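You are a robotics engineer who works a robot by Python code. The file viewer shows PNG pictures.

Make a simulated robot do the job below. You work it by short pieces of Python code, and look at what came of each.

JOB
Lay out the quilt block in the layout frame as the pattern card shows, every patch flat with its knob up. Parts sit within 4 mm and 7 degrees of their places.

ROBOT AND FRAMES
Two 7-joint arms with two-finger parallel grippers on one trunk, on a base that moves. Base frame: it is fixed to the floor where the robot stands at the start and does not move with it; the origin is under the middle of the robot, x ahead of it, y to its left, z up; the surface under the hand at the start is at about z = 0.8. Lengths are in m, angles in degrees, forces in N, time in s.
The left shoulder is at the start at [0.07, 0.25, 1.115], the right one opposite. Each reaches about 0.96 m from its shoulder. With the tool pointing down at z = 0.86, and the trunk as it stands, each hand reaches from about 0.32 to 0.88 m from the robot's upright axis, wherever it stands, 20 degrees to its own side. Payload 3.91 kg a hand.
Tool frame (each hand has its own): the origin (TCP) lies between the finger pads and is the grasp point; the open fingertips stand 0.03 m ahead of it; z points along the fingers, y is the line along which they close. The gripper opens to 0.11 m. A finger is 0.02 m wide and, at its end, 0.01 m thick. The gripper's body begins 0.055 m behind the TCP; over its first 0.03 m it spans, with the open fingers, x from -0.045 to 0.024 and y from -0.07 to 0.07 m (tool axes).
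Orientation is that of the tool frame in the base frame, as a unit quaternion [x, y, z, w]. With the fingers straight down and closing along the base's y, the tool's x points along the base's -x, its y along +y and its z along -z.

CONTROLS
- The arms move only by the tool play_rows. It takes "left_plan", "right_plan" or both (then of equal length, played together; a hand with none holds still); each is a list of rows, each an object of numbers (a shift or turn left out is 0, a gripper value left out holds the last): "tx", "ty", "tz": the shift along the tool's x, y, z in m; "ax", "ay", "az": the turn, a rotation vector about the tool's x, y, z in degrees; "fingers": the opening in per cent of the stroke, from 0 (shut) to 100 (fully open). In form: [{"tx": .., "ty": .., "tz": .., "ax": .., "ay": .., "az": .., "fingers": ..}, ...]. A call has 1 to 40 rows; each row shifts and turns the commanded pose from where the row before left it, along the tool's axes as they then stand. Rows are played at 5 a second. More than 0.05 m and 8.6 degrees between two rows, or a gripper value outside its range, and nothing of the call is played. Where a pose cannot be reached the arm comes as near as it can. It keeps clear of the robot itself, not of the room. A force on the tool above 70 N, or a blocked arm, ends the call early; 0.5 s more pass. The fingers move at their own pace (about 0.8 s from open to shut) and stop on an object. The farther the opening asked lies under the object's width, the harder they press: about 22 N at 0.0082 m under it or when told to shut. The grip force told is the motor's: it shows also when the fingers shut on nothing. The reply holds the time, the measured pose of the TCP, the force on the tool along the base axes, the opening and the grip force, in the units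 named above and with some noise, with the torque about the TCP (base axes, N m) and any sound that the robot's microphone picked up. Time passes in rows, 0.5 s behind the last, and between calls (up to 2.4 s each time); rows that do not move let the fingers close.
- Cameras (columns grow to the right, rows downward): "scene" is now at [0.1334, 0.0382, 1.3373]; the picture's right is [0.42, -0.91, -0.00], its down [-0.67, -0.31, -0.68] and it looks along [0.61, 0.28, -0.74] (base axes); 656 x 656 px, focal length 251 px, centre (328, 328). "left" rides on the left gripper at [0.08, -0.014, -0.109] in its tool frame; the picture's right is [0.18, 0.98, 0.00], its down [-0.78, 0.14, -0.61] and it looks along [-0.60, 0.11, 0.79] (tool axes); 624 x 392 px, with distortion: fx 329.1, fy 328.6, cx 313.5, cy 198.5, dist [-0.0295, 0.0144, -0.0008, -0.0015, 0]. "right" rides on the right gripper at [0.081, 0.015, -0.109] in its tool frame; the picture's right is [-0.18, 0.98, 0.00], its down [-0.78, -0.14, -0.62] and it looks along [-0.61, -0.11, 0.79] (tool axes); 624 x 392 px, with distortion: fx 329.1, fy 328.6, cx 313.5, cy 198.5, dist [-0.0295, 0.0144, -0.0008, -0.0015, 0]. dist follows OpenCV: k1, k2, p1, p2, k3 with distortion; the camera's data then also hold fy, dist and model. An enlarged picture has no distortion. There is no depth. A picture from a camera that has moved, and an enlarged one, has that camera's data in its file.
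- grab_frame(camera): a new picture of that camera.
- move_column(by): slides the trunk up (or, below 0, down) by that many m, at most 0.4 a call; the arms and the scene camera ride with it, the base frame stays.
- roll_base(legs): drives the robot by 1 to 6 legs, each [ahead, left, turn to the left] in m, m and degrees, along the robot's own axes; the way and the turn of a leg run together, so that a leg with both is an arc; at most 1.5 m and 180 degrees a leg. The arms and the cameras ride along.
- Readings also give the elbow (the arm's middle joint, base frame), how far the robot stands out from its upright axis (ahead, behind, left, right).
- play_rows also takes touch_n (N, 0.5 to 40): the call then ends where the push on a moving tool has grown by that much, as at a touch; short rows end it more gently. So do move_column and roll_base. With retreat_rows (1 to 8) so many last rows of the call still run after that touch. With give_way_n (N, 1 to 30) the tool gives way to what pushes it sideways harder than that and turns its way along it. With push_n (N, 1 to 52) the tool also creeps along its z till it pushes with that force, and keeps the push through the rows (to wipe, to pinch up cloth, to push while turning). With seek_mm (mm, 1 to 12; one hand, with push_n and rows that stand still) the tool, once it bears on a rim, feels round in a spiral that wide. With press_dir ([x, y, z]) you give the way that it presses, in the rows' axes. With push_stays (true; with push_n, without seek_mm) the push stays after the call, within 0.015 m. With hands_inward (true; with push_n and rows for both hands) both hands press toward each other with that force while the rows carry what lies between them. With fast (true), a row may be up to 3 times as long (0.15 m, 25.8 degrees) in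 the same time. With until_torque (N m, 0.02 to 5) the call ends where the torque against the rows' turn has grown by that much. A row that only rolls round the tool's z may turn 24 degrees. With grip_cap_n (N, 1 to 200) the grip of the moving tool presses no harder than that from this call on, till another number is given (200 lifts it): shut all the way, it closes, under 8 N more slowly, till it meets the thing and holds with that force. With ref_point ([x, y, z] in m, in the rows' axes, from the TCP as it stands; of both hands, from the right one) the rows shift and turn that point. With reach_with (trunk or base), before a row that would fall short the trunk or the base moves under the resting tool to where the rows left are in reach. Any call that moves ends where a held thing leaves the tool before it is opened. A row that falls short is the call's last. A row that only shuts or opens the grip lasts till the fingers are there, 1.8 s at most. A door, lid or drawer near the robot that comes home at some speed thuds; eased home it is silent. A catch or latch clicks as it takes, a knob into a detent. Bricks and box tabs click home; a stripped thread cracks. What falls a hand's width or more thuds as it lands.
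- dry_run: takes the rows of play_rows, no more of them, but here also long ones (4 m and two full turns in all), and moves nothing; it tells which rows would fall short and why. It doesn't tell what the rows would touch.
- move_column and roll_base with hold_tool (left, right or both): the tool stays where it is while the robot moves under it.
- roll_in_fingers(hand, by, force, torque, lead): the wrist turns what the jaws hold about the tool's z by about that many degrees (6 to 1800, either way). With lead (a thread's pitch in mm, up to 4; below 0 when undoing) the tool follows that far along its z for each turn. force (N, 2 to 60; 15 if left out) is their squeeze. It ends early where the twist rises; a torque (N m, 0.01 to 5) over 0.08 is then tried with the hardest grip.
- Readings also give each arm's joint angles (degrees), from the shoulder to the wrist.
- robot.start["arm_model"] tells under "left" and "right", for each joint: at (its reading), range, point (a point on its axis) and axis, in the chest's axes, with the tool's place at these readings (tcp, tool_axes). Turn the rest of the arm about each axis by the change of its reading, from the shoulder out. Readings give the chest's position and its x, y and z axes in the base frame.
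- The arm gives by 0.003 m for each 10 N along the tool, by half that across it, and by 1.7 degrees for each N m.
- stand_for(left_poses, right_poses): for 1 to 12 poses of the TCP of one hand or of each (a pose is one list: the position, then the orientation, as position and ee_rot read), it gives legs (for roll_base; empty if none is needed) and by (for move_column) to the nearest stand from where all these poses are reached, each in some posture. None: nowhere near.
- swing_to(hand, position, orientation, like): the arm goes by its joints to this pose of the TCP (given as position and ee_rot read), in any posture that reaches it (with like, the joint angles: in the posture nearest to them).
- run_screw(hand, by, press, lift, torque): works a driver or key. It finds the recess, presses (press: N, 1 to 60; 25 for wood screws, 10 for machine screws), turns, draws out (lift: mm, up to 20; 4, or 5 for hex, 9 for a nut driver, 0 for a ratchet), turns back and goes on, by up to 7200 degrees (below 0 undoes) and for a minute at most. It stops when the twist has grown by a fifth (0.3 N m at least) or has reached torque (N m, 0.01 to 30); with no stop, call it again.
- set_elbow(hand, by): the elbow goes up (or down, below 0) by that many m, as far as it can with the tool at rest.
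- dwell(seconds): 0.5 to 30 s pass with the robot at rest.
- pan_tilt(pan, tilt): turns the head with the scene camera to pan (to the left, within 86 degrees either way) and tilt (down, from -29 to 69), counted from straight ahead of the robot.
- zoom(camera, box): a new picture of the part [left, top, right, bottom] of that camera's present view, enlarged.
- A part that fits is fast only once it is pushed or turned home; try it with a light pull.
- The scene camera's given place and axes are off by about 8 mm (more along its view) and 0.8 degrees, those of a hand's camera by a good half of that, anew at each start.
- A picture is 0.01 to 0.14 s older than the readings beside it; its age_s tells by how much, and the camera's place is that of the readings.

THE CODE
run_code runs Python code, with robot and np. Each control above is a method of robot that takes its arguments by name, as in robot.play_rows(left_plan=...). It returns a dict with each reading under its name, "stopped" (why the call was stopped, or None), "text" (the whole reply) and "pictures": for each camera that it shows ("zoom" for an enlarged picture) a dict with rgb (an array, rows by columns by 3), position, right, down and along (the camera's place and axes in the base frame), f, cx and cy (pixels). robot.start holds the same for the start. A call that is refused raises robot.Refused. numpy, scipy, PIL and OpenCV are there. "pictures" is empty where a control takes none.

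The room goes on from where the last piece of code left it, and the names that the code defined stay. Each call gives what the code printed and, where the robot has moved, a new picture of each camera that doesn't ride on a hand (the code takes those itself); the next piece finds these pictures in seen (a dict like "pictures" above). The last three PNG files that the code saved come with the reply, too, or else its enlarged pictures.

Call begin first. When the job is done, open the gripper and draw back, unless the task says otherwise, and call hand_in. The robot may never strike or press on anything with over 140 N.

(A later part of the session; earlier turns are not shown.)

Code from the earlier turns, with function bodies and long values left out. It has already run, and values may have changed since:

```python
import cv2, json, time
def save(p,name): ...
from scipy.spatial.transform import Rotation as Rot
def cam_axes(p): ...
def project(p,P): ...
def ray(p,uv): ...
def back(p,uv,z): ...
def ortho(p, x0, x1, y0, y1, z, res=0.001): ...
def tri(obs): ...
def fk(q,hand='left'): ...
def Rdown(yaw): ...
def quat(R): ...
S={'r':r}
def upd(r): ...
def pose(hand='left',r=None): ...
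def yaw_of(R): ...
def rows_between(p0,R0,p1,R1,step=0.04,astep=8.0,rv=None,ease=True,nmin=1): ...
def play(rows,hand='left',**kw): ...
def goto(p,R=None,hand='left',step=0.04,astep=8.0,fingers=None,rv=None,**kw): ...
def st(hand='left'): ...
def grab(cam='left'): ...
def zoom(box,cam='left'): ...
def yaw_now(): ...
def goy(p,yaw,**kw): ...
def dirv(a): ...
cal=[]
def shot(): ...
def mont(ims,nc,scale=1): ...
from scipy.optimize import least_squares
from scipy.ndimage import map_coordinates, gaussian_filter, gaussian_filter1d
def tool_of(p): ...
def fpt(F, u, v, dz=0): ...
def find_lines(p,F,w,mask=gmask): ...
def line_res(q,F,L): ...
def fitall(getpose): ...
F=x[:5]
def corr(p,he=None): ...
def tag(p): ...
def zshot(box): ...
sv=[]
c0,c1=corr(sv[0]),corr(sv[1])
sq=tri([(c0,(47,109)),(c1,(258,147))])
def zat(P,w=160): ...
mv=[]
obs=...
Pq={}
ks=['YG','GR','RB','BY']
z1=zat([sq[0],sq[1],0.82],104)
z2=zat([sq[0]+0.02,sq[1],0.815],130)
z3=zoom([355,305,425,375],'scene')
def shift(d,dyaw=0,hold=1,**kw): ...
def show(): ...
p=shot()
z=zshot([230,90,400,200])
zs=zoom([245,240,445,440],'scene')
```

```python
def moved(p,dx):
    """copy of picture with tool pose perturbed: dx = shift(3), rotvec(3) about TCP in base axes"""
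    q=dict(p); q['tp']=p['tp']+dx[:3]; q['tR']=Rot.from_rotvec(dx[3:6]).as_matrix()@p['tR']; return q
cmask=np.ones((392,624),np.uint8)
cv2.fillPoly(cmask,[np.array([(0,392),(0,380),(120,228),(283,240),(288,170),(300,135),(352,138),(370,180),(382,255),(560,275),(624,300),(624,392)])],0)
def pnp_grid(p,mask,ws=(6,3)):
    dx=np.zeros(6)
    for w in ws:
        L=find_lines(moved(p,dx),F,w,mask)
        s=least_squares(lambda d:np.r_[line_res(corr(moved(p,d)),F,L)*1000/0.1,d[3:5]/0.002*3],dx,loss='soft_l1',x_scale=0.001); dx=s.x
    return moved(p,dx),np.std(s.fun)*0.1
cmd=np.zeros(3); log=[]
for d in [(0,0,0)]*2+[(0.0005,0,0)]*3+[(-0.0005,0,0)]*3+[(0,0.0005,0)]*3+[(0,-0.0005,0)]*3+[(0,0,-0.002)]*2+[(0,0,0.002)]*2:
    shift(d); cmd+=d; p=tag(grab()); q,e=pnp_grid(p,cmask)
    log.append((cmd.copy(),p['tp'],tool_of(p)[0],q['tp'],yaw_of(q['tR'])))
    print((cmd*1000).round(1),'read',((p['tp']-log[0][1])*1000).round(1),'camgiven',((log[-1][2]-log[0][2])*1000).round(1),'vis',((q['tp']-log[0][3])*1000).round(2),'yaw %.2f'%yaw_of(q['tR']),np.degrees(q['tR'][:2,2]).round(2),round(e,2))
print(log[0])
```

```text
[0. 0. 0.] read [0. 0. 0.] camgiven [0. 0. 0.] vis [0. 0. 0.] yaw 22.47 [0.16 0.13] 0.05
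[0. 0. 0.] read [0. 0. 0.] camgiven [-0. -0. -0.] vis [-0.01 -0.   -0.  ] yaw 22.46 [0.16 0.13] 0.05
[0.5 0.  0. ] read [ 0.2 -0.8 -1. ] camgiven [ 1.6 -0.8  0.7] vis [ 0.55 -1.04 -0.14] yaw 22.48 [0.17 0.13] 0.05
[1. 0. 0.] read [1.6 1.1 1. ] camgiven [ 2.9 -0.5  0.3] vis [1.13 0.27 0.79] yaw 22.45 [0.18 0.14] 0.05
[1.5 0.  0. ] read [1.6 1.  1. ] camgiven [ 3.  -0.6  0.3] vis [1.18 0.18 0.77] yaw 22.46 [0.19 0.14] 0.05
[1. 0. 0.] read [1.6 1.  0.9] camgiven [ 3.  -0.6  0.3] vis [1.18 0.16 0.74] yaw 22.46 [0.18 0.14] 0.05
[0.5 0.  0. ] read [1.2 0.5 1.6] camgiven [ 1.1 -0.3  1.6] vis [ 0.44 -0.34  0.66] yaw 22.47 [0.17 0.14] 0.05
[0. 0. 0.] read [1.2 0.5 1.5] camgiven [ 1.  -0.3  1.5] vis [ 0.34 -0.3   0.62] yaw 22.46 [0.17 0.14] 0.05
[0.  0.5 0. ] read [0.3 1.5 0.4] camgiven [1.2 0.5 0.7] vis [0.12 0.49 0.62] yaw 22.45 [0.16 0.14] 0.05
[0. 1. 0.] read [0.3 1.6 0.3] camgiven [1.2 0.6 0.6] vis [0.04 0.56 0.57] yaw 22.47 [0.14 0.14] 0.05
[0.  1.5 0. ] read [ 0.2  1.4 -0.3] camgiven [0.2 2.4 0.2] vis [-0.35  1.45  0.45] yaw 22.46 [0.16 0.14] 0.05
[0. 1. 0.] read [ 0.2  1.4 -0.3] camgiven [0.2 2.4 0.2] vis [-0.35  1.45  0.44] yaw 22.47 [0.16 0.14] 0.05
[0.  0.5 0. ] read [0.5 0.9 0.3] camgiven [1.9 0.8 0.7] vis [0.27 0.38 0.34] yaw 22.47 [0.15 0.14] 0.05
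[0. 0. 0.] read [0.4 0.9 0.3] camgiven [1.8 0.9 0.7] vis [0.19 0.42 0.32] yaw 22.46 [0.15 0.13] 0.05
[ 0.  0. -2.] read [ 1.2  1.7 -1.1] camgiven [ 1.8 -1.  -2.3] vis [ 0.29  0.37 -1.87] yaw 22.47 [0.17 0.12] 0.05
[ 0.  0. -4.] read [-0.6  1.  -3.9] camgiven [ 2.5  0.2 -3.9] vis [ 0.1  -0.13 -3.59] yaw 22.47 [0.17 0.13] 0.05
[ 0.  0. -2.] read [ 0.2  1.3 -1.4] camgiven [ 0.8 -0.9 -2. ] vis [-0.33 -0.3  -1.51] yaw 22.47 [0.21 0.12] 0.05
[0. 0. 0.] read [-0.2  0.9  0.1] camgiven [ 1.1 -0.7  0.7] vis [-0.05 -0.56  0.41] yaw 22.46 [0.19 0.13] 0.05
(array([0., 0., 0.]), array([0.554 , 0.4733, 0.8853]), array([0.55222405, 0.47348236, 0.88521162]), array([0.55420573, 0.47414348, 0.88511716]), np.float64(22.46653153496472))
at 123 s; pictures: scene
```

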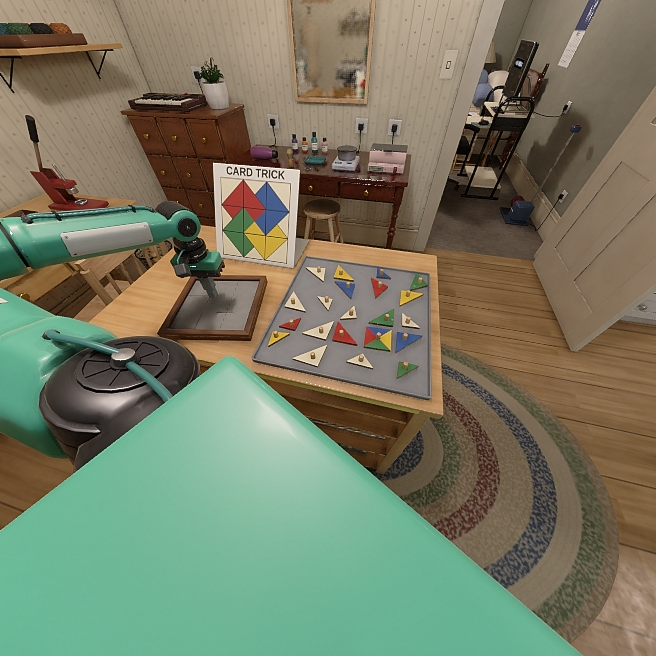

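```python
def down(dist,step=0.001,touch=2.0,**kw):
    p,R=pose(); n=int(np.ceil(abs(dist)/step)); d=R.T@np.array([0,0,-dist/n])
    return play([dict(tx=float(d[0]),ty=float(d[1]),tz=float(d[2]))]*n,touch_n=touch,**kw)
r=down(0.022,0.005); show()
r=down(0.02,0.0006,2.0); show(); print(r['text'])
r=upd(robot.dwell(seconds=1)); print(r['left_mean force']); p=tag(grab()); q,e=pnp_grid(p,cmask); print(q['tp'],e); touch_pic=p
z=zshot([270,100,380,170]); touch_z=z; save(mont([p,z],2),'a.png')
shift([0,0,0.002]); r=upd(robot.dwell(seconds=1)); print(r['left_mean force']); p=tag(grab()); q,e=pnp_grid(p,cmask); print(q['tp'],p['tp'],e)
shift([0,0,0.03]); show()
```

```text
[554.2 473.2 864. ] yaw 22.48 [0.09 0.13] [67.8, 110.2, -84.4, 110.9, 91.6, -72.9, 38.3] [0.0831, -0.0715, 1.1145]
STOPPED: stopped in row 26 (left hand): the force on the tool changed by as much as was asked; the commanded pose now lies on the row's line, as far along as the tool got
[555.8 474.4 850.5] yaw 22.48 [0.09 0.13] [67.0, 109.6, -85.7, 110.4, 91.0, -70.8, 38.4] [0.0831, -0.0715, 1.1145]
t: 130.1
left_position: [0.5558, 0.4744, 0.8505]
left_ee_rot: [-0.195, 0.981, 0.001, 0.001]
left_force: [0.0, 0.4, -0.1]
left_torque: [-0.03, 0.01, 0.0]
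left_opening: 0.0
left_grasp_force: 17.2
left_joint angles: [67.0, 109.6, -85.7, 110.4, 91.0, -70.8, 38.4]
left_elbow: [0.211, 0.5508, 1.1621]
right_position: [0.4971, -0.5231, 1.1008]
right_ee_rot: [0.13, 0.992, 0.002, 0.002]
right_force: [-0.2, -0.8, 0.6]
right_torque: [0.03, 0.02, 0.01]
right_opening: 0.11
right_grasp_force: 0.0
right_joint angles: [109.9, 60.7, -87.7, 107.8, -74.5, 105.1, -130.6]
right_elbow: [0.1877, -0.7119, 1.1852]
left joints allow a turn about the tool's z of: [210.0, -130.0]
trunk travel left (down, up): [-0.55, 0.39]
robot x, y, heading: [0.0817, -0.0695, -14.9]
stands out: [0.574, 0.29, 0.708, 0.662]
chest position: [0.0831, -0.0715, 1.1145]
chest axes: [[0.9662, -0.2577, -0.0022], [0.2577, 0.9662, -0.0007], [0.0023, 0.0001, 1.0]]
head pan, tilt: [40.0, 50.1]
stopped in row 26 (left hand): the force on the tool changed by as much as was asked; the commanded pose now lies on the row's line, as far along as the tool got
[0.48, -0.05, 0.63]
[0.55442776 0.47416522 0.84973743] 0.0426934544357728
[-0.25, 0.25, 0.31]
[0.55412594 0.47496049 0.85146722] [0.5544 0.4747 0.8522] 0.04145888386324345
[555.2 473.7 883.2] yaw 22.48 [0.09 0.13] [67.7, 110.9, -81.3, 111.1, 92.9, -75.5, 37.9] [0.0833, -0.0714, 1.1145]
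at 134 s; pictures: scene, a.png
```

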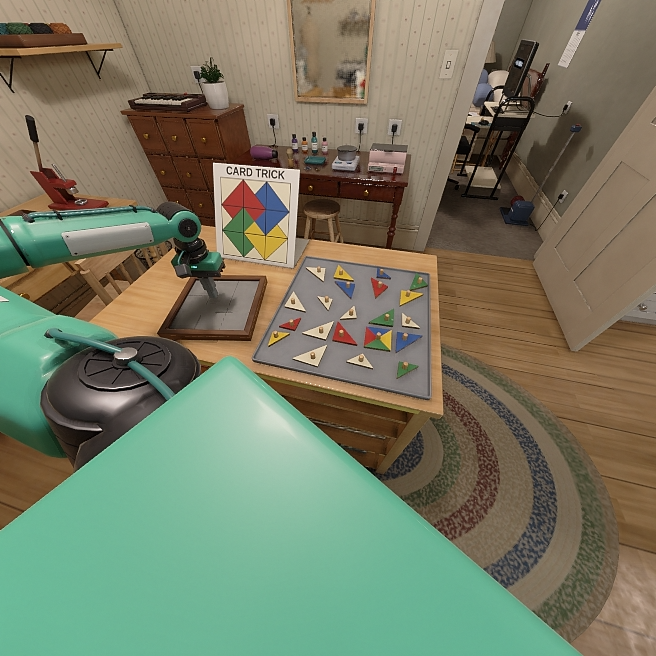

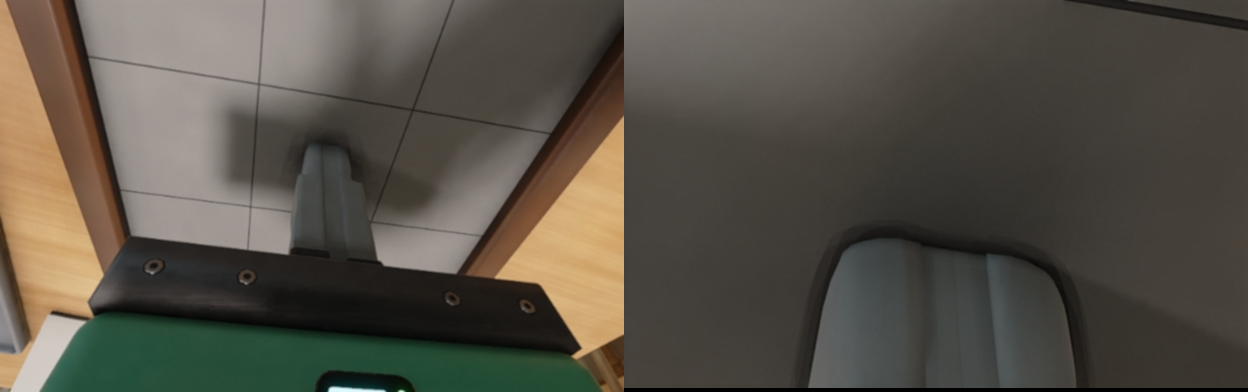

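```python
TIP=0.0273; ZT=0.8156; KH=0.0156; KR=0.006; C=0.070
qz=corr(touch_z); P=back(qz,[[328,247],[225,262],[440,285]],touch_z['tp'][2]-TIP); print('tip front in tool',((P-touch_z['tp'])@touch_z['tR']*1000).round(1))
raw=[('cream','L',(264,91),(200,88),(257,132),(242,88)),('yellow','L',(292,121),(307,80),(356,130),(315,97)),('blue','S',(433,117),(434,90),(479,122),(448,97)),
('green','L',(600,148),(565,105),(541,160),(576,124)),('blue','L',(362,142),(294,133),(349,187),(339,139)),('red','L',(469,152),(413,121),(428,185),(443,138)),
('yellow','L',(512,163),(586,175),(509,211),(537,167)),('cream','L',(130,216),(159,166),(198,231),(156,191)),('cream','S',(286,191),(238,182),(273,226),(268,185)),
('cream','S',(366,254),(359,213),(312,256),(349,228)),('green','L',(487,277),(490,223),(406,267),(467,245)),('cream','S',(516,280),(516,237),(573,285),(537,254)),
('red','S',(163,290),(183,253),(112,281),(152,263)),('cream','L',(264,321),(291,264),(188,303),(250,286)),('red','L',(287,326),(304,264),(368,341),(316,296)),
('blue','L',(498,299),(583,312),(495,364),(526,308)),('yellow','S',(83,298),(146,305),(76,344),(99,300)),('cream','L',(238,410),(269,342),(156,387),(222,370)),
('cream','S',(386,371),(419,417),(333,396),(381,379)),('green','S',(505,396),(570,411),(499,449),(527,403))]
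sqs=back(zs,[(398,282),(481,292),(479,358),(390,346)],ZT); off=np.mean([Pq[k] for k in ks],0)-sqs.mean(0); print(off)
def R2(a): a=np.radians(a); return np.array([[np.cos(a),-np.sin(a)],[np.sin(a),np.cos(a)]])
INS={'L':0.0005,'S':0.0005,'Q':0.0005}
def shape(k,ins=None):
    ins=INS[k] if ins is None else ins
    if k=='Q': h=C/2-ins; return np.array([[h,h],[-h,h],[-h,-h],[h,-h]])
    h=C/np.sqrt(2) if k=='L' else C/2
    V=np.array([[2*h/3,0],[-h/3,h],[-h/3,-h]]); rin=h*(np.sqrt(2)-1); ic=np.array([-h/3+rin,0])
    return ic+(V-ic)*(rin-ins)/rin
def poly(k,x,ins=None): return shape(k,ins)@R2(x[2]).T+np.array(x[:2])
PC=[]
for col,k,a,b,c,kn in raw:
    V=(back(zs,[a,b,c],ZT)+off)[:,:2]; ce=V.mean(0); d=V[0]-(V[1]+V[2])/2; h=V[1]-V[2]; n=np.array([-h[1],h[0]]); n*=np.sign(n@d)
    th=np.degrees(np.arctan2(n[1],n[0])); K=(back(zs,[kn],ZT+KH)+off)[0,:2]
    PC.append(dict(col=col,k=k,x=np.r_[ce,th],kn=R2(-th)@(K-ce)))
    print(len(PC)-1,col,k,ce.round(3),round(th),'legs',np.linalg.norm(V[1:]-V[0],axis=1).round(4),'kn',(PC[-1]['kn']*1000).round(1))
ce=np.mean([Pq[k] for k in ks],0)[:2]; d=(Pq['GR']+Pq['RB'])[:2]/2-ce
PC.append(dict(col='multi',k='Q',x=np.r_[ce,np.degrees(np.arctan2(d[1],d[0]))],kn=np.zeros(2)))  # +a points to the red side
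print(PC[-1])
r=goy([0.555,0.42,0.93],10,fingers=100)
def kpos(pc,x=None):
    x=pc['x'] if x is None else x; return np.array(x[:2])+R2(x[2])@pc['kn']
def look(i,yaw,h=0.905,w=220):
    pc=PC[i]; c=np.r_[pc['x'][:2],h]-0.0*dirv(yaw)
    goy(c,yaw); upd(robot.dwell(seconds=0.5)); p=zat(np.r_[pc['x'][:2],ZT],w); return p
LK={}
for i in [7,12,16,13,17,14]:
    LK[i]=look(i,-20)
def draw(p,pc,z=ZT,x=None,im=None):
    q=corr(p); im=p['rgb'].copy() if im is None else im; x=pc['x'] if x is None else x
    V=poly(pc['k'],x); uv=project(q,np.c_[V,np.full(len(V),z)])
    cv2.polylines(im,[np.round(uv*16).astype(np.int32)],True,(255,0,255),1,cv2.LINE_AA,4)
    K=kpos(pc,x); a=np.linspace(0,2*np.pi,24,endpoint=False)
    for zz in (z,z+KH):
        uv=project(q,np.c_[K[0]+KR*np.cos(a),K[1]+KR*np.sin(a),np.full(24,zz)]); cv2.polylines(im,[np.round(uv*16).astype(np.int32)],True,(0,255,255),1,cv2.LINE_AA,4)
    return im
save(mont([draw(p,PC[i]) for i,p in LK.items()],2),'a.png')
```

```text
tip front in tool [[ 9.7  0.1 27.3]
 [ 6.7 -8.7 27.3]
 [ 7.6 10.8 27.3]]
[ 8.47017207e-03 -2.02537495e-03  2.62039324e-05]
0 cream L [0.811 0.264] -25 legs [0.0656 0.0648] kn [4.2 1.3]
1 yellow L [0.835 0.189] 145 legs [0.0683 0.0634] kn [ 3.2 -1.6]
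2 blue S [0.89  0.072] 151 legs [0.0438 0.0447] kn [ 2.9 -1.3]
3 green L [ 0.898 -0.046] -92 legs [0.0678 0.0619] kn [2.3 1.3]
4 blue L [0.781 0.149] -32 legs [0.0661 0.0644] kn [ 3.9 -0. ]
5 red L [0.824 0.063] -63 legs [0.0663 0.0633] kn [3.9 1.3]
6 yellow L [ 0.821 -0.032] 56 legs [0.067  0.0648] kn [4.1 0. ]
7 cream L [0.654 0.263] 141 legs [0.0682 0.0635] kn [ 3.5 -1.2]
8 cream S [0.697 0.182] -35 legs [0.0453 0.0455] kn [2.9 0.5]
9 cream S [0.681 0.098] -105 legs [0.0488 0.0457] kn [1.3 0.9]
10 green L [0.706 0.003] -122 legs [0.0633 0.0665] kn [ 3.2 -0.3]
11 cream S [ 0.719 -0.056] 149 legs [0.0493 0.0458] kn [ 1.4 -1.2]
12 red S [0.578 0.228] -126 legs [0.0428 0.0438] kn [1.6 0.4]
13 cream L [0.591 0.147] -128 legs [0.0639 0.0638] kn [3.7 0.3]
14 red L [0.602 0.089] 146 legs [0.0666 0.0641] kn [ 2.2 -2.3]
15 blue L [ 0.657 -0.064] 58 legs [0.0666 0.0647] kn [4.7 0.2]
16 yellow S [0.524 0.243] 63 legs [0.0521 0.0458] kn [ 2.5 -1.6]
17 cream L [0.51  0.129] -129 legs [0.0649 0.0644] kn [ 2.8 -0.1]
18 cream S [0.547 0.018] 9 legs [0.0447 0.0464] kn [3.  0.8]
19 green S [ 0.573 -0.084] 54 legs [0.0465 0.0452] kn [ 3.4 -0.1]
{'col': 'multi', 'k': 'Q', 'x': array([6.32927115e-01, 1.09919974e-03, 1.03025631e+02]), 'kn': array([0., 0.])}
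goy err [-3.1 -2.2  1.3] [ 0.11 -0.02 -0.04] [68.8, 72.8, -69.6, 128.3, 85.0, -94.0, 49.2]
at 146 s; pictures: scene, a.png
```

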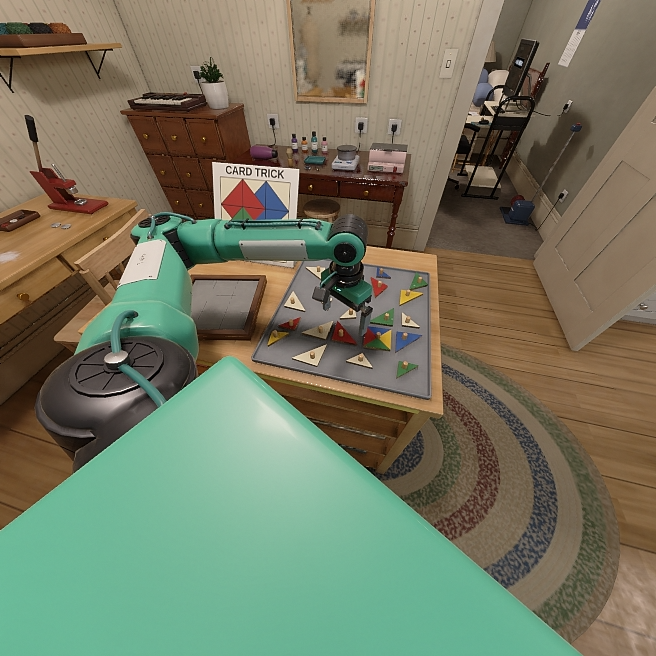

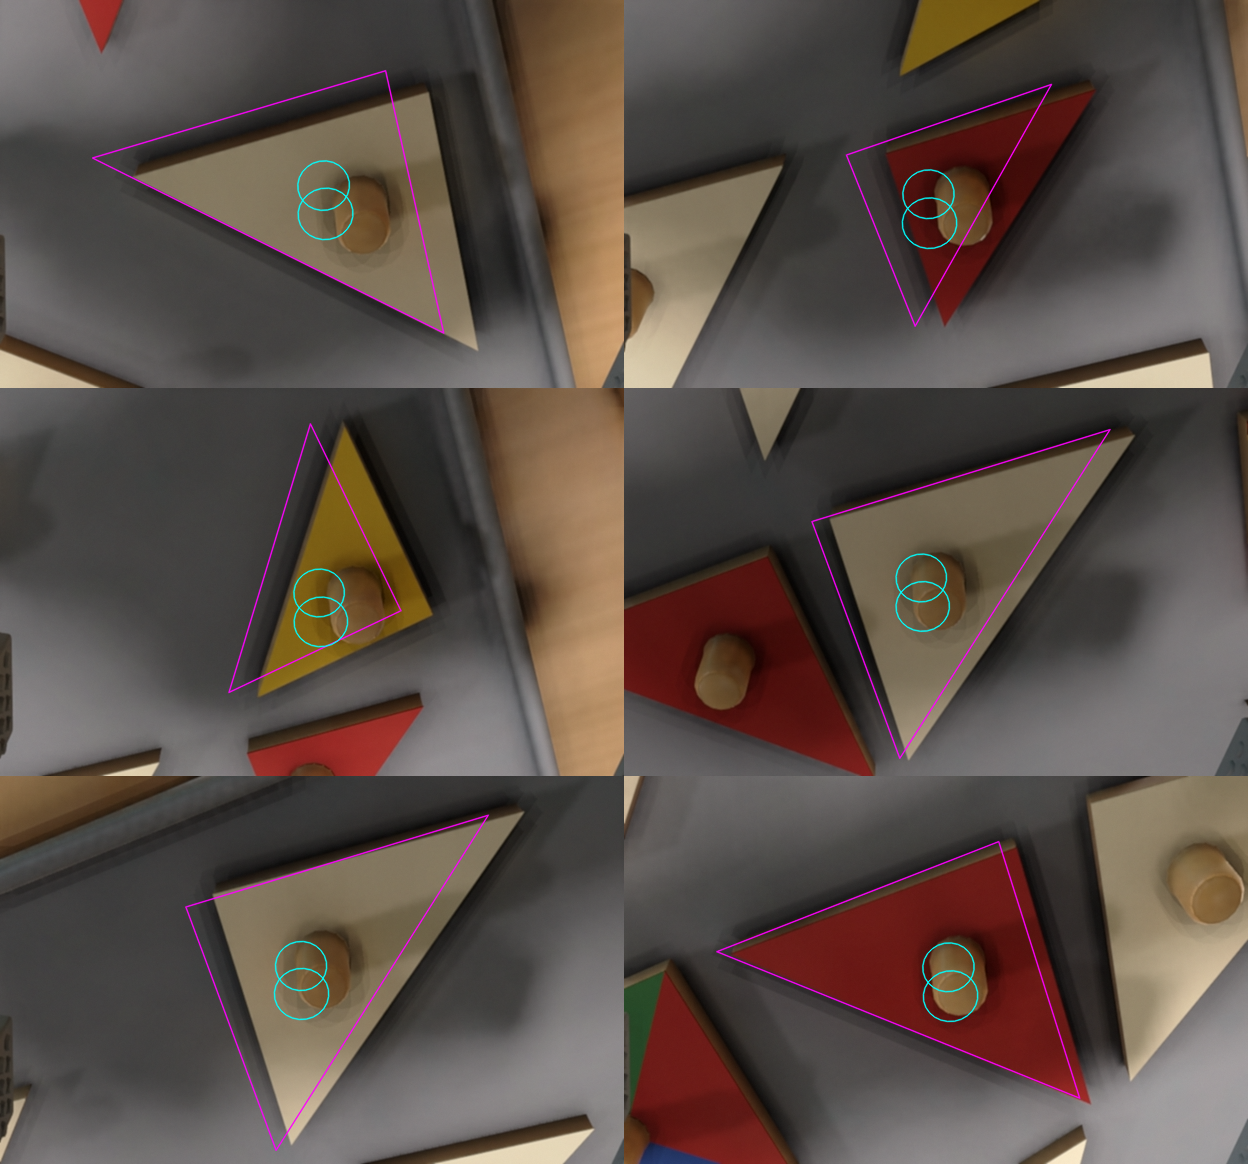

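```python
for pc in PC:
    if pc['k']!='Q':
        h=C/np.sqrt(2) if pc['k']=='L' else C/2; pc['kn']=np.array([h*(np.sqrt(2)-1)-h/3,0])
        pc['x'][:2]=PC[20]['x'][:2]+(pc['x'][:2]-PC[20]['x'][:2])*1.03
REF={'cream':(150,140,112),'red':(130,28,26),'yellow':(150,118,24),'blue':(35,62,125),'green':(40,92,46)}
def chroma(a): a=np.asarray(a,float)+4; return a/a.sum(-1,keepdims=True)
def like(p,col):
    ch=chroma(cv2.GaussianBlur(p['rgb'],(0,0),1.0))
    if col=='multi': return np.max([like(p,c) for c in('red','yellow','blue','green')],0)
    s=0.028 if col=='cream' else 0.07
    return np.exp(-((ch-chroma(REF[col]))**2).sum(-1)/(2*s*s)).astype(np.float32)
def samp(im,uv):
    sh=uv.shape[:-1]; u=uv.reshape(-1,2)
    if im.ndim==2: return map_coordinates(im,[u[:,1],u[:,0]],order=1,mode='nearest').reshape(sh)
    return np.stack([map_coordinates(im[...,c],[u[:,1],u[:,0]],order=1,mode='nearest') for c in range(3)],-1).reshape(*sh,3)
def edge_pts(k,sp=0.0015,m=0.004):
    V=shape(k); out=[]
    for e in range(len(V)):
        a,b=V[e],V[(e+1)%len(V)]; L=np.linalg.norm(b-a); t=(b-a)/L; n=np.array([t[1],-t[0]])
        for s in np.arange(m,L-m+1e-9,sp): out.append([e,*(a+t*s),*n,*t])
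    return np.array(out)
def coarse(p,pc,z=ZT,rng=0.010,arng=8):
    q=corr(p); Lk=like(p,pc['col']); E=edge_pts(pc['k'],0.003); best=(-9,None)
    g=np.arange(-rng,rng+1e-9,0.001); D=np.stack(np.meshgrid(g,g),-1).reshape(-1,1,2)
    for a in np.arange(-arng,arng+.1,2):
        R=R2(pc['x'][2]+a); sc=0
        for o,sg in((-0.001,1),(0.001,-1),(-0.002,.5),(0.002,-.5)):
            P=(E[:,1:3]+o*E[:,3:5])@R.T+pc['x'][:2]+D
            sc=sc+sg*samp(Lk,project(q,np.concatenate([P,np.full(P.shape[:-1]+(1,),z)],-1))).mean(1)/1.5
        k=np.argmax(sc)
        if sc[k]>best[0]: best=(sc[k],np.r_[pc['x'][:2]+D[k,0],pc['x'][2]+a])
    return best[1],best[0]
def knob_hull(q,K,z,r=KR+0.001):
    a=np.linspace(0,2*np.pi,16,endpoint=False)
    P=np.vstack([np.c_[K[0]+r*np.cos(a),K[1]+r*np.sin(a),np.full(16,zz)] for zz in(z,z+KH+0.001)])
    return cv2.convexHull(np.round(project(q,P)).astype(np.int32))
def grip_mask(p,op=None,pad=0.001):
    """1 where the picture is free of the gripper"""
    op=p['open'] if op is None else op
    q=corr(p); m=np.ones(p['rgb'].shape[:2],np.uint8); zt=TIP
    boxes=[((-0.03,0.0245),(-0.075,0.075),(-0.085,-0.0555))]
    for s in(1,-1):
        y=lambda a,b:tuple(sorted((s*(op/2+a),s*(op/2+b))))
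        boxes+=[((-0.0105,0.0105),y(0,0.0115),(-0.01,zt)),((-0.012,0.012),y(0,0.015),(-0.06,0.003))]
    for b in boxes:
        P=np.array([[x,y,z] for x in(b[0][0]-pad,b[0][1]+pad) for y in(b[1][0]-pad,b[1][1]+pad) for z in(b[2][0],b[2][1]+pad)])
        qq=dict(q); qq['dist']=None
        cv2.fillConvexPoly(m,cv2.convexHull(np.round(project(qq,P@p['tR'].T+p['tp'])).astype(np.int32)),0)
    return m
def find_edges(p,P,N,T,w,mask,first=True,thr=2.0,Lk=None):
    """P,N,T: 3D points, outward normals, tangents. returns idx, uv"""
    q=corr(p)
    if 'g' not in p: p['g']=cv2.GaussianBlur(p['rgb'].astype(np.float32),(0,0),0.7)
    a=project(q,P); t=project(q,P+T*0.001)-a; t/=np.linalg.norm(t,axis=1,keepdims=True); n=np.c_[-t[:,1],t[:,0]]
    nn=((project(q,P+N*0.001)-a)*n).sum(1); n*=np.sign(nn)[:,None]; wp=np.maximum(abs(nn)*w*1000,2.5); W=np.ceil(wp.max())+1.5
    s=np.arange(-W,W+.01,0.5); pts=a[:,None]+s[None,:,None]*n[:,None]
    H,Wd=mask.shape; inr=abs(s)[None]<=wp[:,None]+1
    ok=(pts[...,0]>2)&(pts[...,0]<Wd-3)&(pts[...,1]>2)&(pts[...,1]<H-3)
    ok&=mask[np.clip(pts[...,1].astype(int),0,H-1),np.clip(pts[...,0].astype(int),0,Wd-1)]>0
    ok=(ok|~inr).all(1)
    prof=np.mean([samp(p['g'],pts+k*t[:,None]) for k in(-2,-1,0,1,2)],0)
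    G=np.linalg.norm(prof[:,2:]-prof[:,:-2],axis=2); s1=s[1:-1]; idx=[];uv=[]
    for i in np.nonzero(ok)[0]:
        g=G[i]; pk=np.nonzero((g[1:-1]>=g[:-2])&(g[1:-1]>g[2:])&(abs(s1[1:-1])<=wp[i]))[0]+1
        if not len(pk) or g[pk].max()<thr: continue
        pk=pk[g[pk]>=max(thr,0.4*g[pk].max())] if first else pk[[np.argmax(g[pk])]]
        k=pk[0]; o=0.5*(g[k-1]-g[k+1])/(g[k-1]-2*g[k]+g[k+1]); e=a[i]+(s1[k]+o*0.5)*n[i]
        if Lk is not None and samp(Lk,(e-3.5*n[i])[None])[0]<0.3: continue
        idx.append(i); uv.append(e)
    return np.array(idx,int),np.array(uv).reshape(-1,2)
def piece_obs(p,pc,x,z,w,mask):
    E=edge_pts(pc['k']); R=R2(x[2]); f3=lambda a,zz=0:np.c_[a,np.full(len(a),zz)]
    key='L'+pc['col']
    if key not in p: p[key]=like(p,pc['col'])
    m=mask.copy(); cv2.fillConvexPoly(m,knob_hull(corr(p),kpos(pc,x),z),0)
    i,uv=find_edges(p,f3(E[:,1:3]@R.T+x[:2],z),f3(E[:,3:5]@R.T),f3(E[:,5:7]@R.T),w,m,Lk=p[key])
    return E[i],uv
def piece_res(q,E,uv,x,z,dins=0):
    Pl=(back(q,uv,z)[:,:2]-x[:2])@R2(x[2]); return (((Pl-E[:,1:3])*E[:,3:5]).sum(1)+dins)*1000
def fit_piece(p,pc,x=None,z=ZT,ws=(0.002,0.001),free=None,mask=None):
    x=np.array(pc['x'] if x is None else x,float); mask=grip_mask(p) if mask is None else mask; q=corr(p); ex=0.; z0=z
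    for w in ws:
        E,uv=piece_obs(p,pc,x,z,w,mask)
        if len(E)<8: return None
        fn=lambda v:np.r_[piece_res(q,E,uv,v[:3],z0+(v[3] if free=='z' else 0),v[3] if free=='ins' else 0),v[3]*(100 if free else 1e4)]
        s=least_squares(fn,np.r_[x,ex],loss='cauchy',f_scale=0.15,x_scale=[1e-3,1e-3,1,1e-3]); x=s.x[:3]; ex=s.x[3]; z=z0+(ex if free=='z' else 0)
    good=abs(s.fun[:-1])<0.35
    return dict(x=x,z=z,ex=ex,rms=np.sqrt(np.mean(s.fun[:-1][good]**2)),n=np.bincount(E[good,0].astype(int),minlength=len(shape(pc['k']))),nb=int((~good).sum()),uv=uv,E=E)
def dots(im,uv,c=(0,255,0)):
    for u in uv: cv2.circle(im,(int(round(u[0])),int(round(u[1]))),1,c,-1)
    return im
ims=[]
for i,p in LK.items():
    x,sc=coarse(p,PC[i]); f=fit_piece(p,PC[i],x,free='ins'); print(i,round(sc,2),(f['x']-PC[i]['x']).round(4),'dins %.2f rms %.3f'%(f['ex']*1000,f['rms']),f['n'],f['nb']); PC[i]['x']=f['x']
    ims.append(dots(draw(p,PC[i]),f['uv']))
for p in mv:
    f=fit_piece(p,PC[20],free='ins'); print(f['x'].round(4),'dins %.2f rms %.3f'%(f['ex']*1000,f['rms']),f['n'],f['nb'])
save(mont(ims,2),'a.png')
m=grip_mask(cal[0]); im=cal[0]['rgb'].copy(); im[m==0]//=2; im[cv2.Canny(m*255,10,20)>0]=(255,0,0)
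m=grip_mask(touch_pic); im2=touch_pic['rgb'].copy(); im2[cv2.Canny(m*255,10,20)>0]=(255,0,0); save(mont([im,im2],2),'b.png')
```

```text
7 0.65 [ 0.0057  0.0005 -0.2202] dins -0.34 rms 0.016 [41 60 41] 0
12 0.97 [ 3.6000e-03  1.8000e-03 -1.9405e+00] dins -0.17 rms 0.035 [27 40 27] 0
16 0.93 [ 5.600e-03 -1.000e-04  2.122e-01] dins -0.26 rms 0.012 [27 40 19] 0
13 0.62 [ 2.4000e-03 -5.0000e-04 -1.7417e+00] dins -0.34 rms 0.029 [41 60 41] 0
17 0.6 [ 0.0031  0.0023 -2.0093] dins -0.27 rms 0.024 [41 60 41] 0
14 0.86 [ 2.700e-03  5.000e-04 -6.414e-01] dins -0.22 rms 0.054 [41 60 41] 0
[6.321000e-01 1.500000e-03 1.032005e+02] dins -0.07 rms 0.035 [41 41 41 41] 0
[6.32500e-01 8.00000e-04 1.03233e+02] dins -0.22 rms 0.069 [41 41 41 41] 0
[6.332000e-01 9.000000e-04 1.031388e+02] dins -0.20 rms 0.086 [41 41 41 18] 23
[6.336000e-01 1.500000e-03 1.033004e+02] dins -0.27 rms 0.054 [41 41 41 41] 0
at 146 s; pictures: a.png, b.png
```

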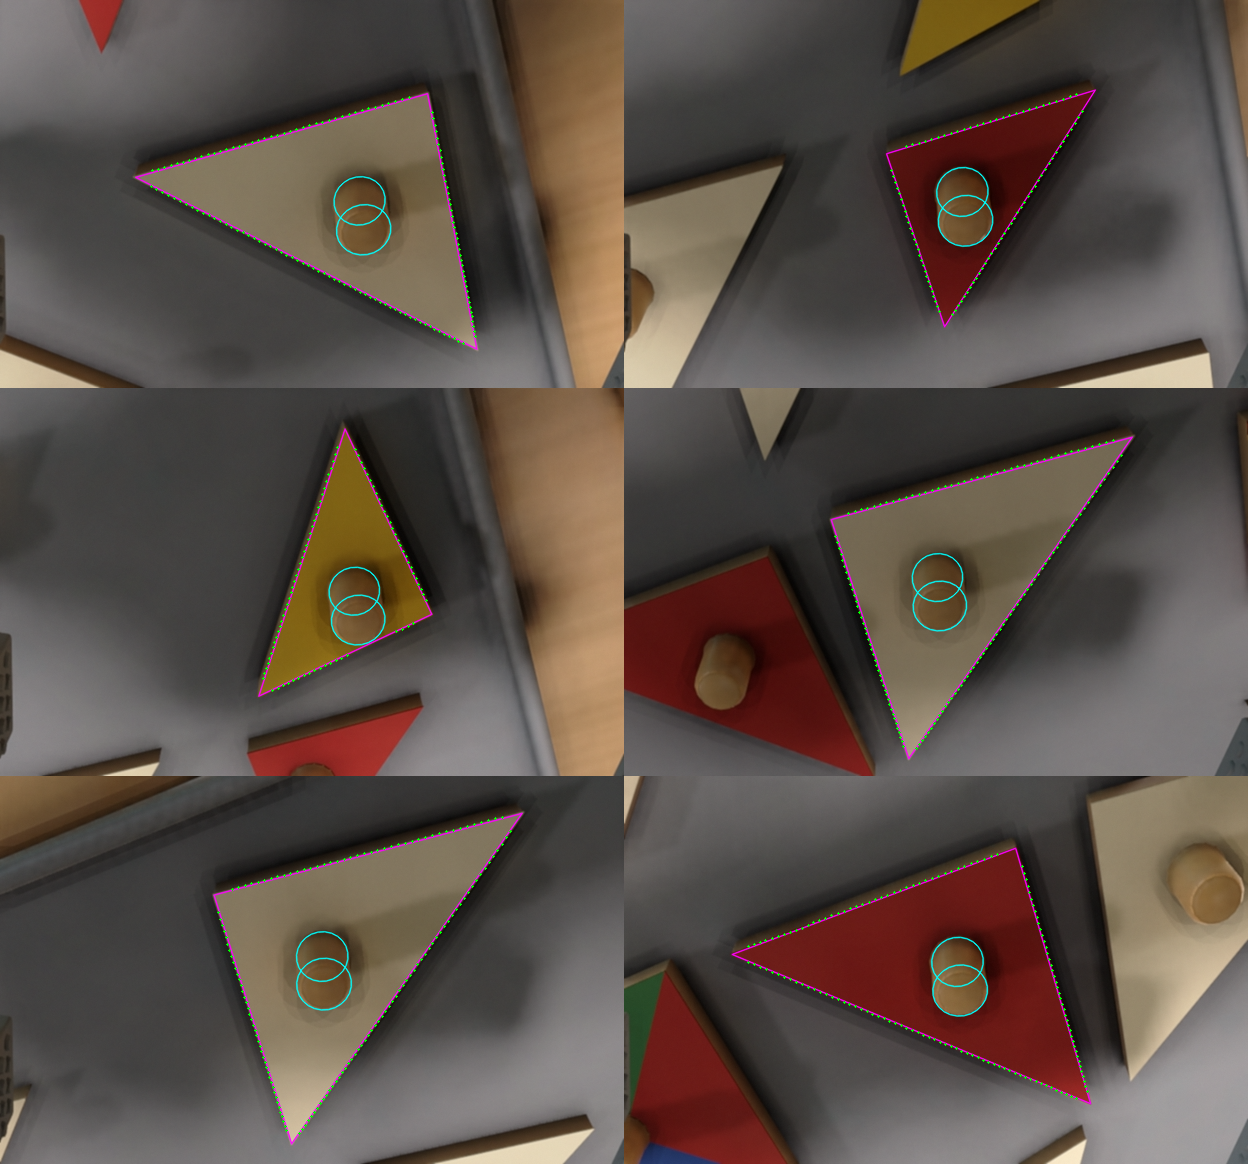

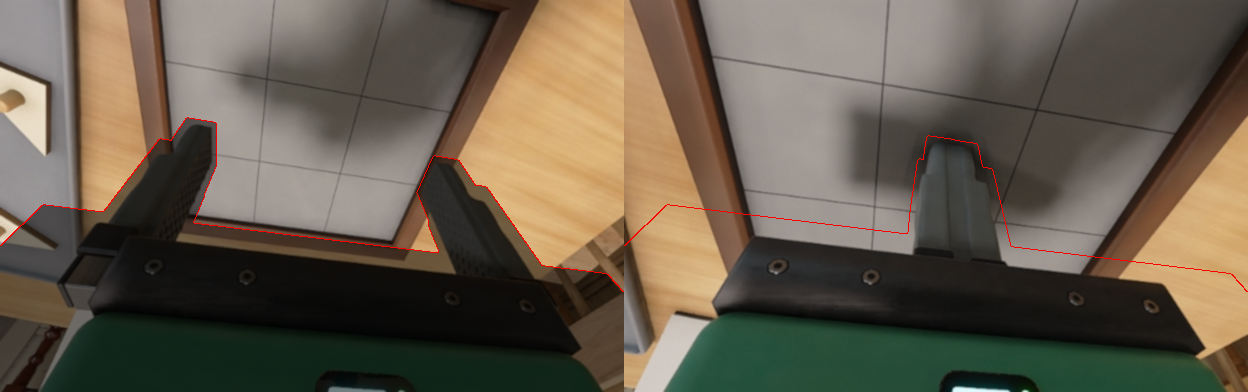

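```python
calr=[pnp_grid(p,grip_mask(p),(4,2))[0] for p in cal]
for p,q in zip(cal,calr): print(((q['tp']-p['tp'])*1000).round(2),np.degrees(Rot.from_matrix(q['tR']@p['tR'].T).as_rotvec()).round(2))
W=1000;H=500
canv=np.zeros((H,W)); rays=[]
def topx(d,z): return (int((d-0.095)/0.045*W),int((0.018-z)/0.0225*H))
for p in calr:
    q=corr(p); m=grip_mask(p); g=cv2.GaussianBlur(p['rgb'].astype(np.float32),(0,0),0.5)
    for sd in range(4):
        n=dirv(F[3]+90*sd); t=dirv(F[3]+90*sd+90); c=np.array(F[:3])
        cd=(q['position']-c)@n; cz=q['position'][2]-c[2]
        ds=np.arange(0.095,0.15,0.0001); ts=np.arange(-0.095,0.095,0.001)
        P=c+ds[None,:,None]*n+ts[:,None,None]*t; uv=project(q,P)
        ok=(uv[...,0]>2)&(uv[...,0]<620)&(uv[...,1]>2)&(uv[...,1]<389)&(samp(m,uv)>0.9); ok=ok[:,:300].all(1)
        if ok.sum()<25: continue
        prof=samp(g,uv[ok]).mean(0); G=np.linalg.norm(np.gradient(gaussian_filter1d(prof,1.5,axis=0),axis=0),axis=1)
        pk=np.nonzero((G[1:-1]>G[:-2])&(G[1:-1]>G[2:])&(G[1:-1]>0.5))[0]+1
        for k in pk:
            rays.append((sd,ds[k],(cd-ds[k])/cz,G[k]))
            l=np.zeros((H,W),np.uint8); cv2.line(l,topx(ds[k]-0.004*(cd-ds[k])/cz,-0.004),topx(ds[k]+0.018*(cd-ds[k])/cz,0.018),255,1,cv2.LINE_AA); canv+=l/255*70
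im=np.repeat(np.clip(canv,0,255).astype(np.uint8)[...,None],3,2)
for d in np.arange(0.1,0.14,0.005): cv2.putText(im,'%d'%round(d*1000),topx(d,-0.004),0,0.5,(255,255,0)); cv2.line(im,topx(d,-0.004),topx(d,0.018),(60,60,0))
for z in np.arange(0,0.018,0.002): cv2.putText(im,'%d'%round(z*1000),topx(0.095,z),0,0.5,(255,255,0)); cv2.line(im,topx(0.095,z),topx(0.14,z),(60,60,0))
save(im,'a.png')
rays=np.array(rays)
for sd in range(4): print(sd,[round(r[1]*1000,1) for r in rays if r[0]==sd and r[1]<0.109 and r[2]<-0.15])
```

```text
[ 0.32  0.54 -0.29] [ 0.12 -0.    0.01]
[ 0.01  0.21 -0.12] [ 0.   -0.05  0.1 ]
[-0.35 -0.24 -0.91] [ 0.03 -0.06  0.09]
[ 0.29 -0.43 -0.17] [-0.22 -0.01  0.06]
[-0.36  0.24 -0.18] [-0.02 -0.03 -0.03]
[-0.05 -0.49  0.6 ] [-0.04  0.07 -0.11]
[0.24 0.2  0.06] [0.01 0.   0.02]
[-0.29  0.76  0.62] [-0.01 -0.12 -0.09]
[-0.09 -0.67  0.31] [ 0.02 -0.1   0.02]
[ 0.92 -0.29  0.52] [ 0.06  0.02 -0.03]
[-0.54 -0.53 -0.33] [ 0.13 -0.11  0.03]
[ 0.14 -0.29 -0.6 ] [ 0.04 -0.02 -0.08]
[-0.14 -0.15 -0.21] [-0.01 -0.02 -0.06]
[-0.82  0.11  0.05] [-0.04 -0.35 -0.05]
0 [np.float64(102.0), np.float64(105.7), np.float64(105.9), np.float64(105.6), np.float64(107.8), np.float64(105.6), np.float64(102.6), np.float64(105.5), np.float64(107.5), np.float64(105.7), np.float64(100.8), np.float64(105.8), np.float64(105.9)]
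1 [np.float64(102.3), np.float64(105.7), np.float64(105.8), np.float64(102.6), np.float64(105.4), np.float64(107.6), np.float64(100.7), np.float64(102.7), np.float64(105.5), np.float64(108.6), np.float64(103.0), np.float64(105.5), np.float64(108.1), np.float64(105.5), np.float64(101.8), np.float64(105.7), np.float64(108.6), np.float64(95.4), np.float64(102.6), np.float64(105.4), np.float64(101.8), np.float64(105.5), np.float64(107.3), np.float64(105.7)]
2 [np.float64(102.8), np.float64(105.6), np.float64(107.7), np.float64(102.3), np.float64(105.7), np.float64(102.8), np.float64(105.6), np.float64(102.8), np.float64(105.8), np.float64(107.9)]
3 [np.float64(102.3), np.float64(105.6), np.float64(108.2), np.float64(105.9), np.float64(103.3), np.float64(105.9), np.float64(102.5), np.float64(105.7), np.float64(103.0), np.float64(105.5), np.float64(108.2), np.float64(101.8), np.float64(105.6), np.float64(107.9), np.float64(102.6), np.float64(105.7), np.float64(108.3), np.float64(101.4), np.float64(105.7)]
at 146 s; pictures: a.png
```

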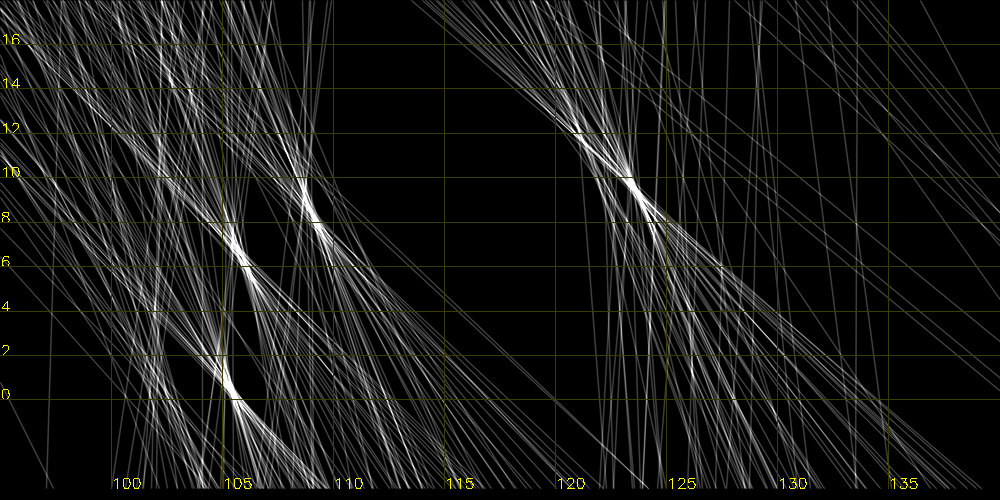

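```python
q=corr(z2); A=back(q,[(157,332),(507,321)],ZT); t=A[1]-A[0]; n=np.array([-t[1],t[0],0])
for uv in [(156,306),(503,294)]:
    d=ray(q,uv)[0]; P=q['position']+d*((A[0]-q['position'])@n)/(d@n); print('thick',ZT-P[2])
# card corners
s0=robot.start['pictures']['scene']; s1=seen['scene']
print('card bottom',back(s1,[(218,260),(293,268)],0.80).round(3))
Bc=back(s1,[(218,260),(293,268)],0.80)
print('card top',tri([(s0,(251,178)),(s1,(213,162))]).round(3),tri([(s0,(334,183)),(s1,(298,168))]).round(3))
INS={'L':0.0003,'S':0.0003,'Q':0.0003}; TH=0.008; WALL=0.1056
TG=[('cream','L',(0,3),(0,2),(1,3)),('cream','L',(3,3),(2,3),(3,2)),('cream','L',(0,0),(0,1),(1,0)),('cream','L',(3,0),(3,1),(2,0)),
('cream','S',(1.5,2.5),(1,3),(2,3)),('cream','S',(0.5,1.5),(0,2),(0,1)),('cream','S',(2.5,1.5),(3,2),(3,1)),('cream','S',(1.5,0.5),(1,0),(2,0)),
('red','L',(1,2),(0,2),(1,3)),('blue','L',(2,2),(2,3),(3,2)),('green','L',(1,1),(0,1),(1,0)),('yellow','L',(2,1),(3,1),(2,0)),
('blue','S',(1.5,2.5),(2,3),(2,2)),('red','S',(0.5,1.5),(0,2),(1,2)),('yellow','S',(2.5,1.5),(2,1),(3,1)),('green','S',(1.5,0.5),(1,1),(1,0)),
('red','L',(1,2),(1,3),(2,2)),('blue','L',(2,2),(3,2),(2,1)),('yellow','L',(2,1),(1,1),(2,0)),('green','L',(1,1),(1,2),(0,1))]
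F[4]=C
T=[]
for col,k,a,b,c in TG:
    V=np.array([fpt(F,*v)[:2] for v in(a,b,c)]); d=V[0]-V.mean(0)
    T.append(dict(col=col,k=k,nom=np.r_[V.mean(0),np.degrees(np.arctan2(d[1],d[0]))]))
T.append(dict(col='multi',k='Q',nom=np.r_[F[:2],F[3]]))
def pdist(A,B):
    best=-9
    for P,Q in((A,B),(B,A)):
        t=np.roll(P,-1,0)-P; n=np.c_[t[:,1],-t[:,0]]; n/=np.linalg.norm(n,axis=1,keepdims=True)
        best=max(best,((Q@n.T).min(0)-(P*n).sum(1)).max())
    return best
def wdists(A):
    d=(A-F[:2])@R2(F[3]); return np.r_[WALL-d.max(0),WALL+d.min(0)]
# spread the slack outward so that the last patch has room
from scipy.optimize import linprog
N=len(T); Aub=[];bub=[]; G0=0.0003
polys=[poly(t['k'],t['nom']) for t in T]; nomp=[poly(t['k'],t['nom'],0.0) for t in T]
for i in range(N):
    for s in range(4):
        n=dirv(F[3]+90*s)[:2]; g=WALL-((polys[i]-F[:2])@n).max()
        if g<0.003: row=np.zeros(2*N+1); row[2*i:2*i+2]=n; Aub.append(row); bub.append(g-G0)
    for j in range(i+1,N):
        sh=[v for v in nomp[i] if min(np.linalg.norm(nomp[j]-v,axis=1))<1e-4]
        P=nomp[i]
        for e in range(len(P)):
            t=P[(e+1)%len(P)]-P[e]; L=np.linalg.norm(t); t=t/L; n=np.array([t[1],-t[0]])
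            on=[(v-P[e])@t for v in nomp[j] if abs((v-P[e])@n)<1e-4]
            if len(on)==2 and min(max(on),L)-max(min(on),0)>0.01:
                row=np.zeros(2*N+1); row[2*i:2*i+2]=n; row[2*j:2*j+2]=-n
                if j==N-1: row[-1]=1; bub.append(0.0006)
                else: bub.append(0.0006-G0)
                Aub.append(row)
cvec=np.zeros(2*N+1); cvec[-1]=-10
for i in range(N-1):
    d=T[i]['nom'][:2]-F[:2]; cvec[2*i:2*i+2]=-d/np.linalg.norm(d)
bnds=[(-0.002,0.002)]*(2*N-2)+[(0,0),(0,0),(0,0.01)]
lp=linprog(cvec,A_ub=Aub,b_ub=bub,bounds=bnds); print('centre gap',lp.x[-1])
for i,t in enumerate(T):
    t['x']=t['nom']+np.r_[lp.x[2*i:2*i+2],0]; print(i,t['col'],t['k'],t['nom'].round(3),((lp.x[2*i:2*i+2]@R2(F[3]-90))*1000).round(2))
im=np.full((700,700,3),90,np.uint8)
def fpx(P): d=(np.asarray(P)[...,:2]-F[:2])@R2(F[3]-90); return np.stack([350+d[...,0]*3000,350-d[...,1]*3000],-1)
for i,t in enumerate(T):
    cv2.fillPoly(im,[np.round(fpx(poly(t['k'],t['x']))*16).astype(np.int32)],tuple(int(min(255,v*1.5)) for v in REF.get(t['col'],(100,100,100))),cv2.LINE_AA,4); cv2.putText(im,str(i),tuple(fpx(t['x'][:2]).astype(int).tolist()),0,0.6,(0,0,0),2)
save(im,'a.png')
```

```text
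thick 0.007065819560171938
thick 0.007325658356300169
card bottom [[0.73  0.627 0.8  ]
 [0.802 0.361 0.8  ]]
card top [0.903 0.69  1.047] [0.941 0.392 1.059]
centre gap 0.0016242640687118878
0 cream L [ 0.6    0.581 67.57 ] [-0.6  0.6]
1 cream L [  0.662   0.43  -22.43 ] [0.6 0.6]
2 cream L [  0.449   0.518 157.57 ] [-0.6 -0.6]
3 cream L [   0.512    0.368 -112.43 ] [ 0.6 -0.6]
4 cream S [   0.642    0.51  -157.43 ] [1.32 0.6 ]
5 cream S [  0.52   0.56 -67.43] [-0.6 -0.9]
6 cream S [  0.591   0.388 112.57 ] [ 0.6  -1.32]
7 cream S [ 0.469  0.438 22.57 ] [ 0.9 -0.6]
8 red L [   0.587    0.551 -112.43 ] [-0.6   1.02]
9 blue L [  0.632   0.443 157.57 ] [1.02 0.6 ]
10 green L [  0.479   0.506 -22.43 ] [-1.02 -0.6 ]
11 yellow L [ 0.524  0.398 67.57 ] [ 0.6  -1.02]
12 blue S [  0.629   0.48  112.57 ] [1.32 1.02]
13 red S [   0.55     0.548 -157.43 ] [-1.02  1.32]
14 yellow S [ 0.561  0.401 22.57 ] [ 1.02 -1.32]
15 green S [  0.482   0.469 -67.43 ] [-1.32 -1.02]
16 red L [  0.605   0.507 157.57 ] [-0.9   1.02]
17 blue L [ 0.589  0.425 67.57 ] [1.02 0.9 ]
18 yellow L [  0.506   0.441 -22.43 ] [ 0.9  -1.02]
19 green L [   0.522    0.524 -112.43 ] [-1.02 -0.9 ]
20 multi Q [ 0.556  0.474 22.57 ] [0. 0.]
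at 146 s; pictures: a.png
```

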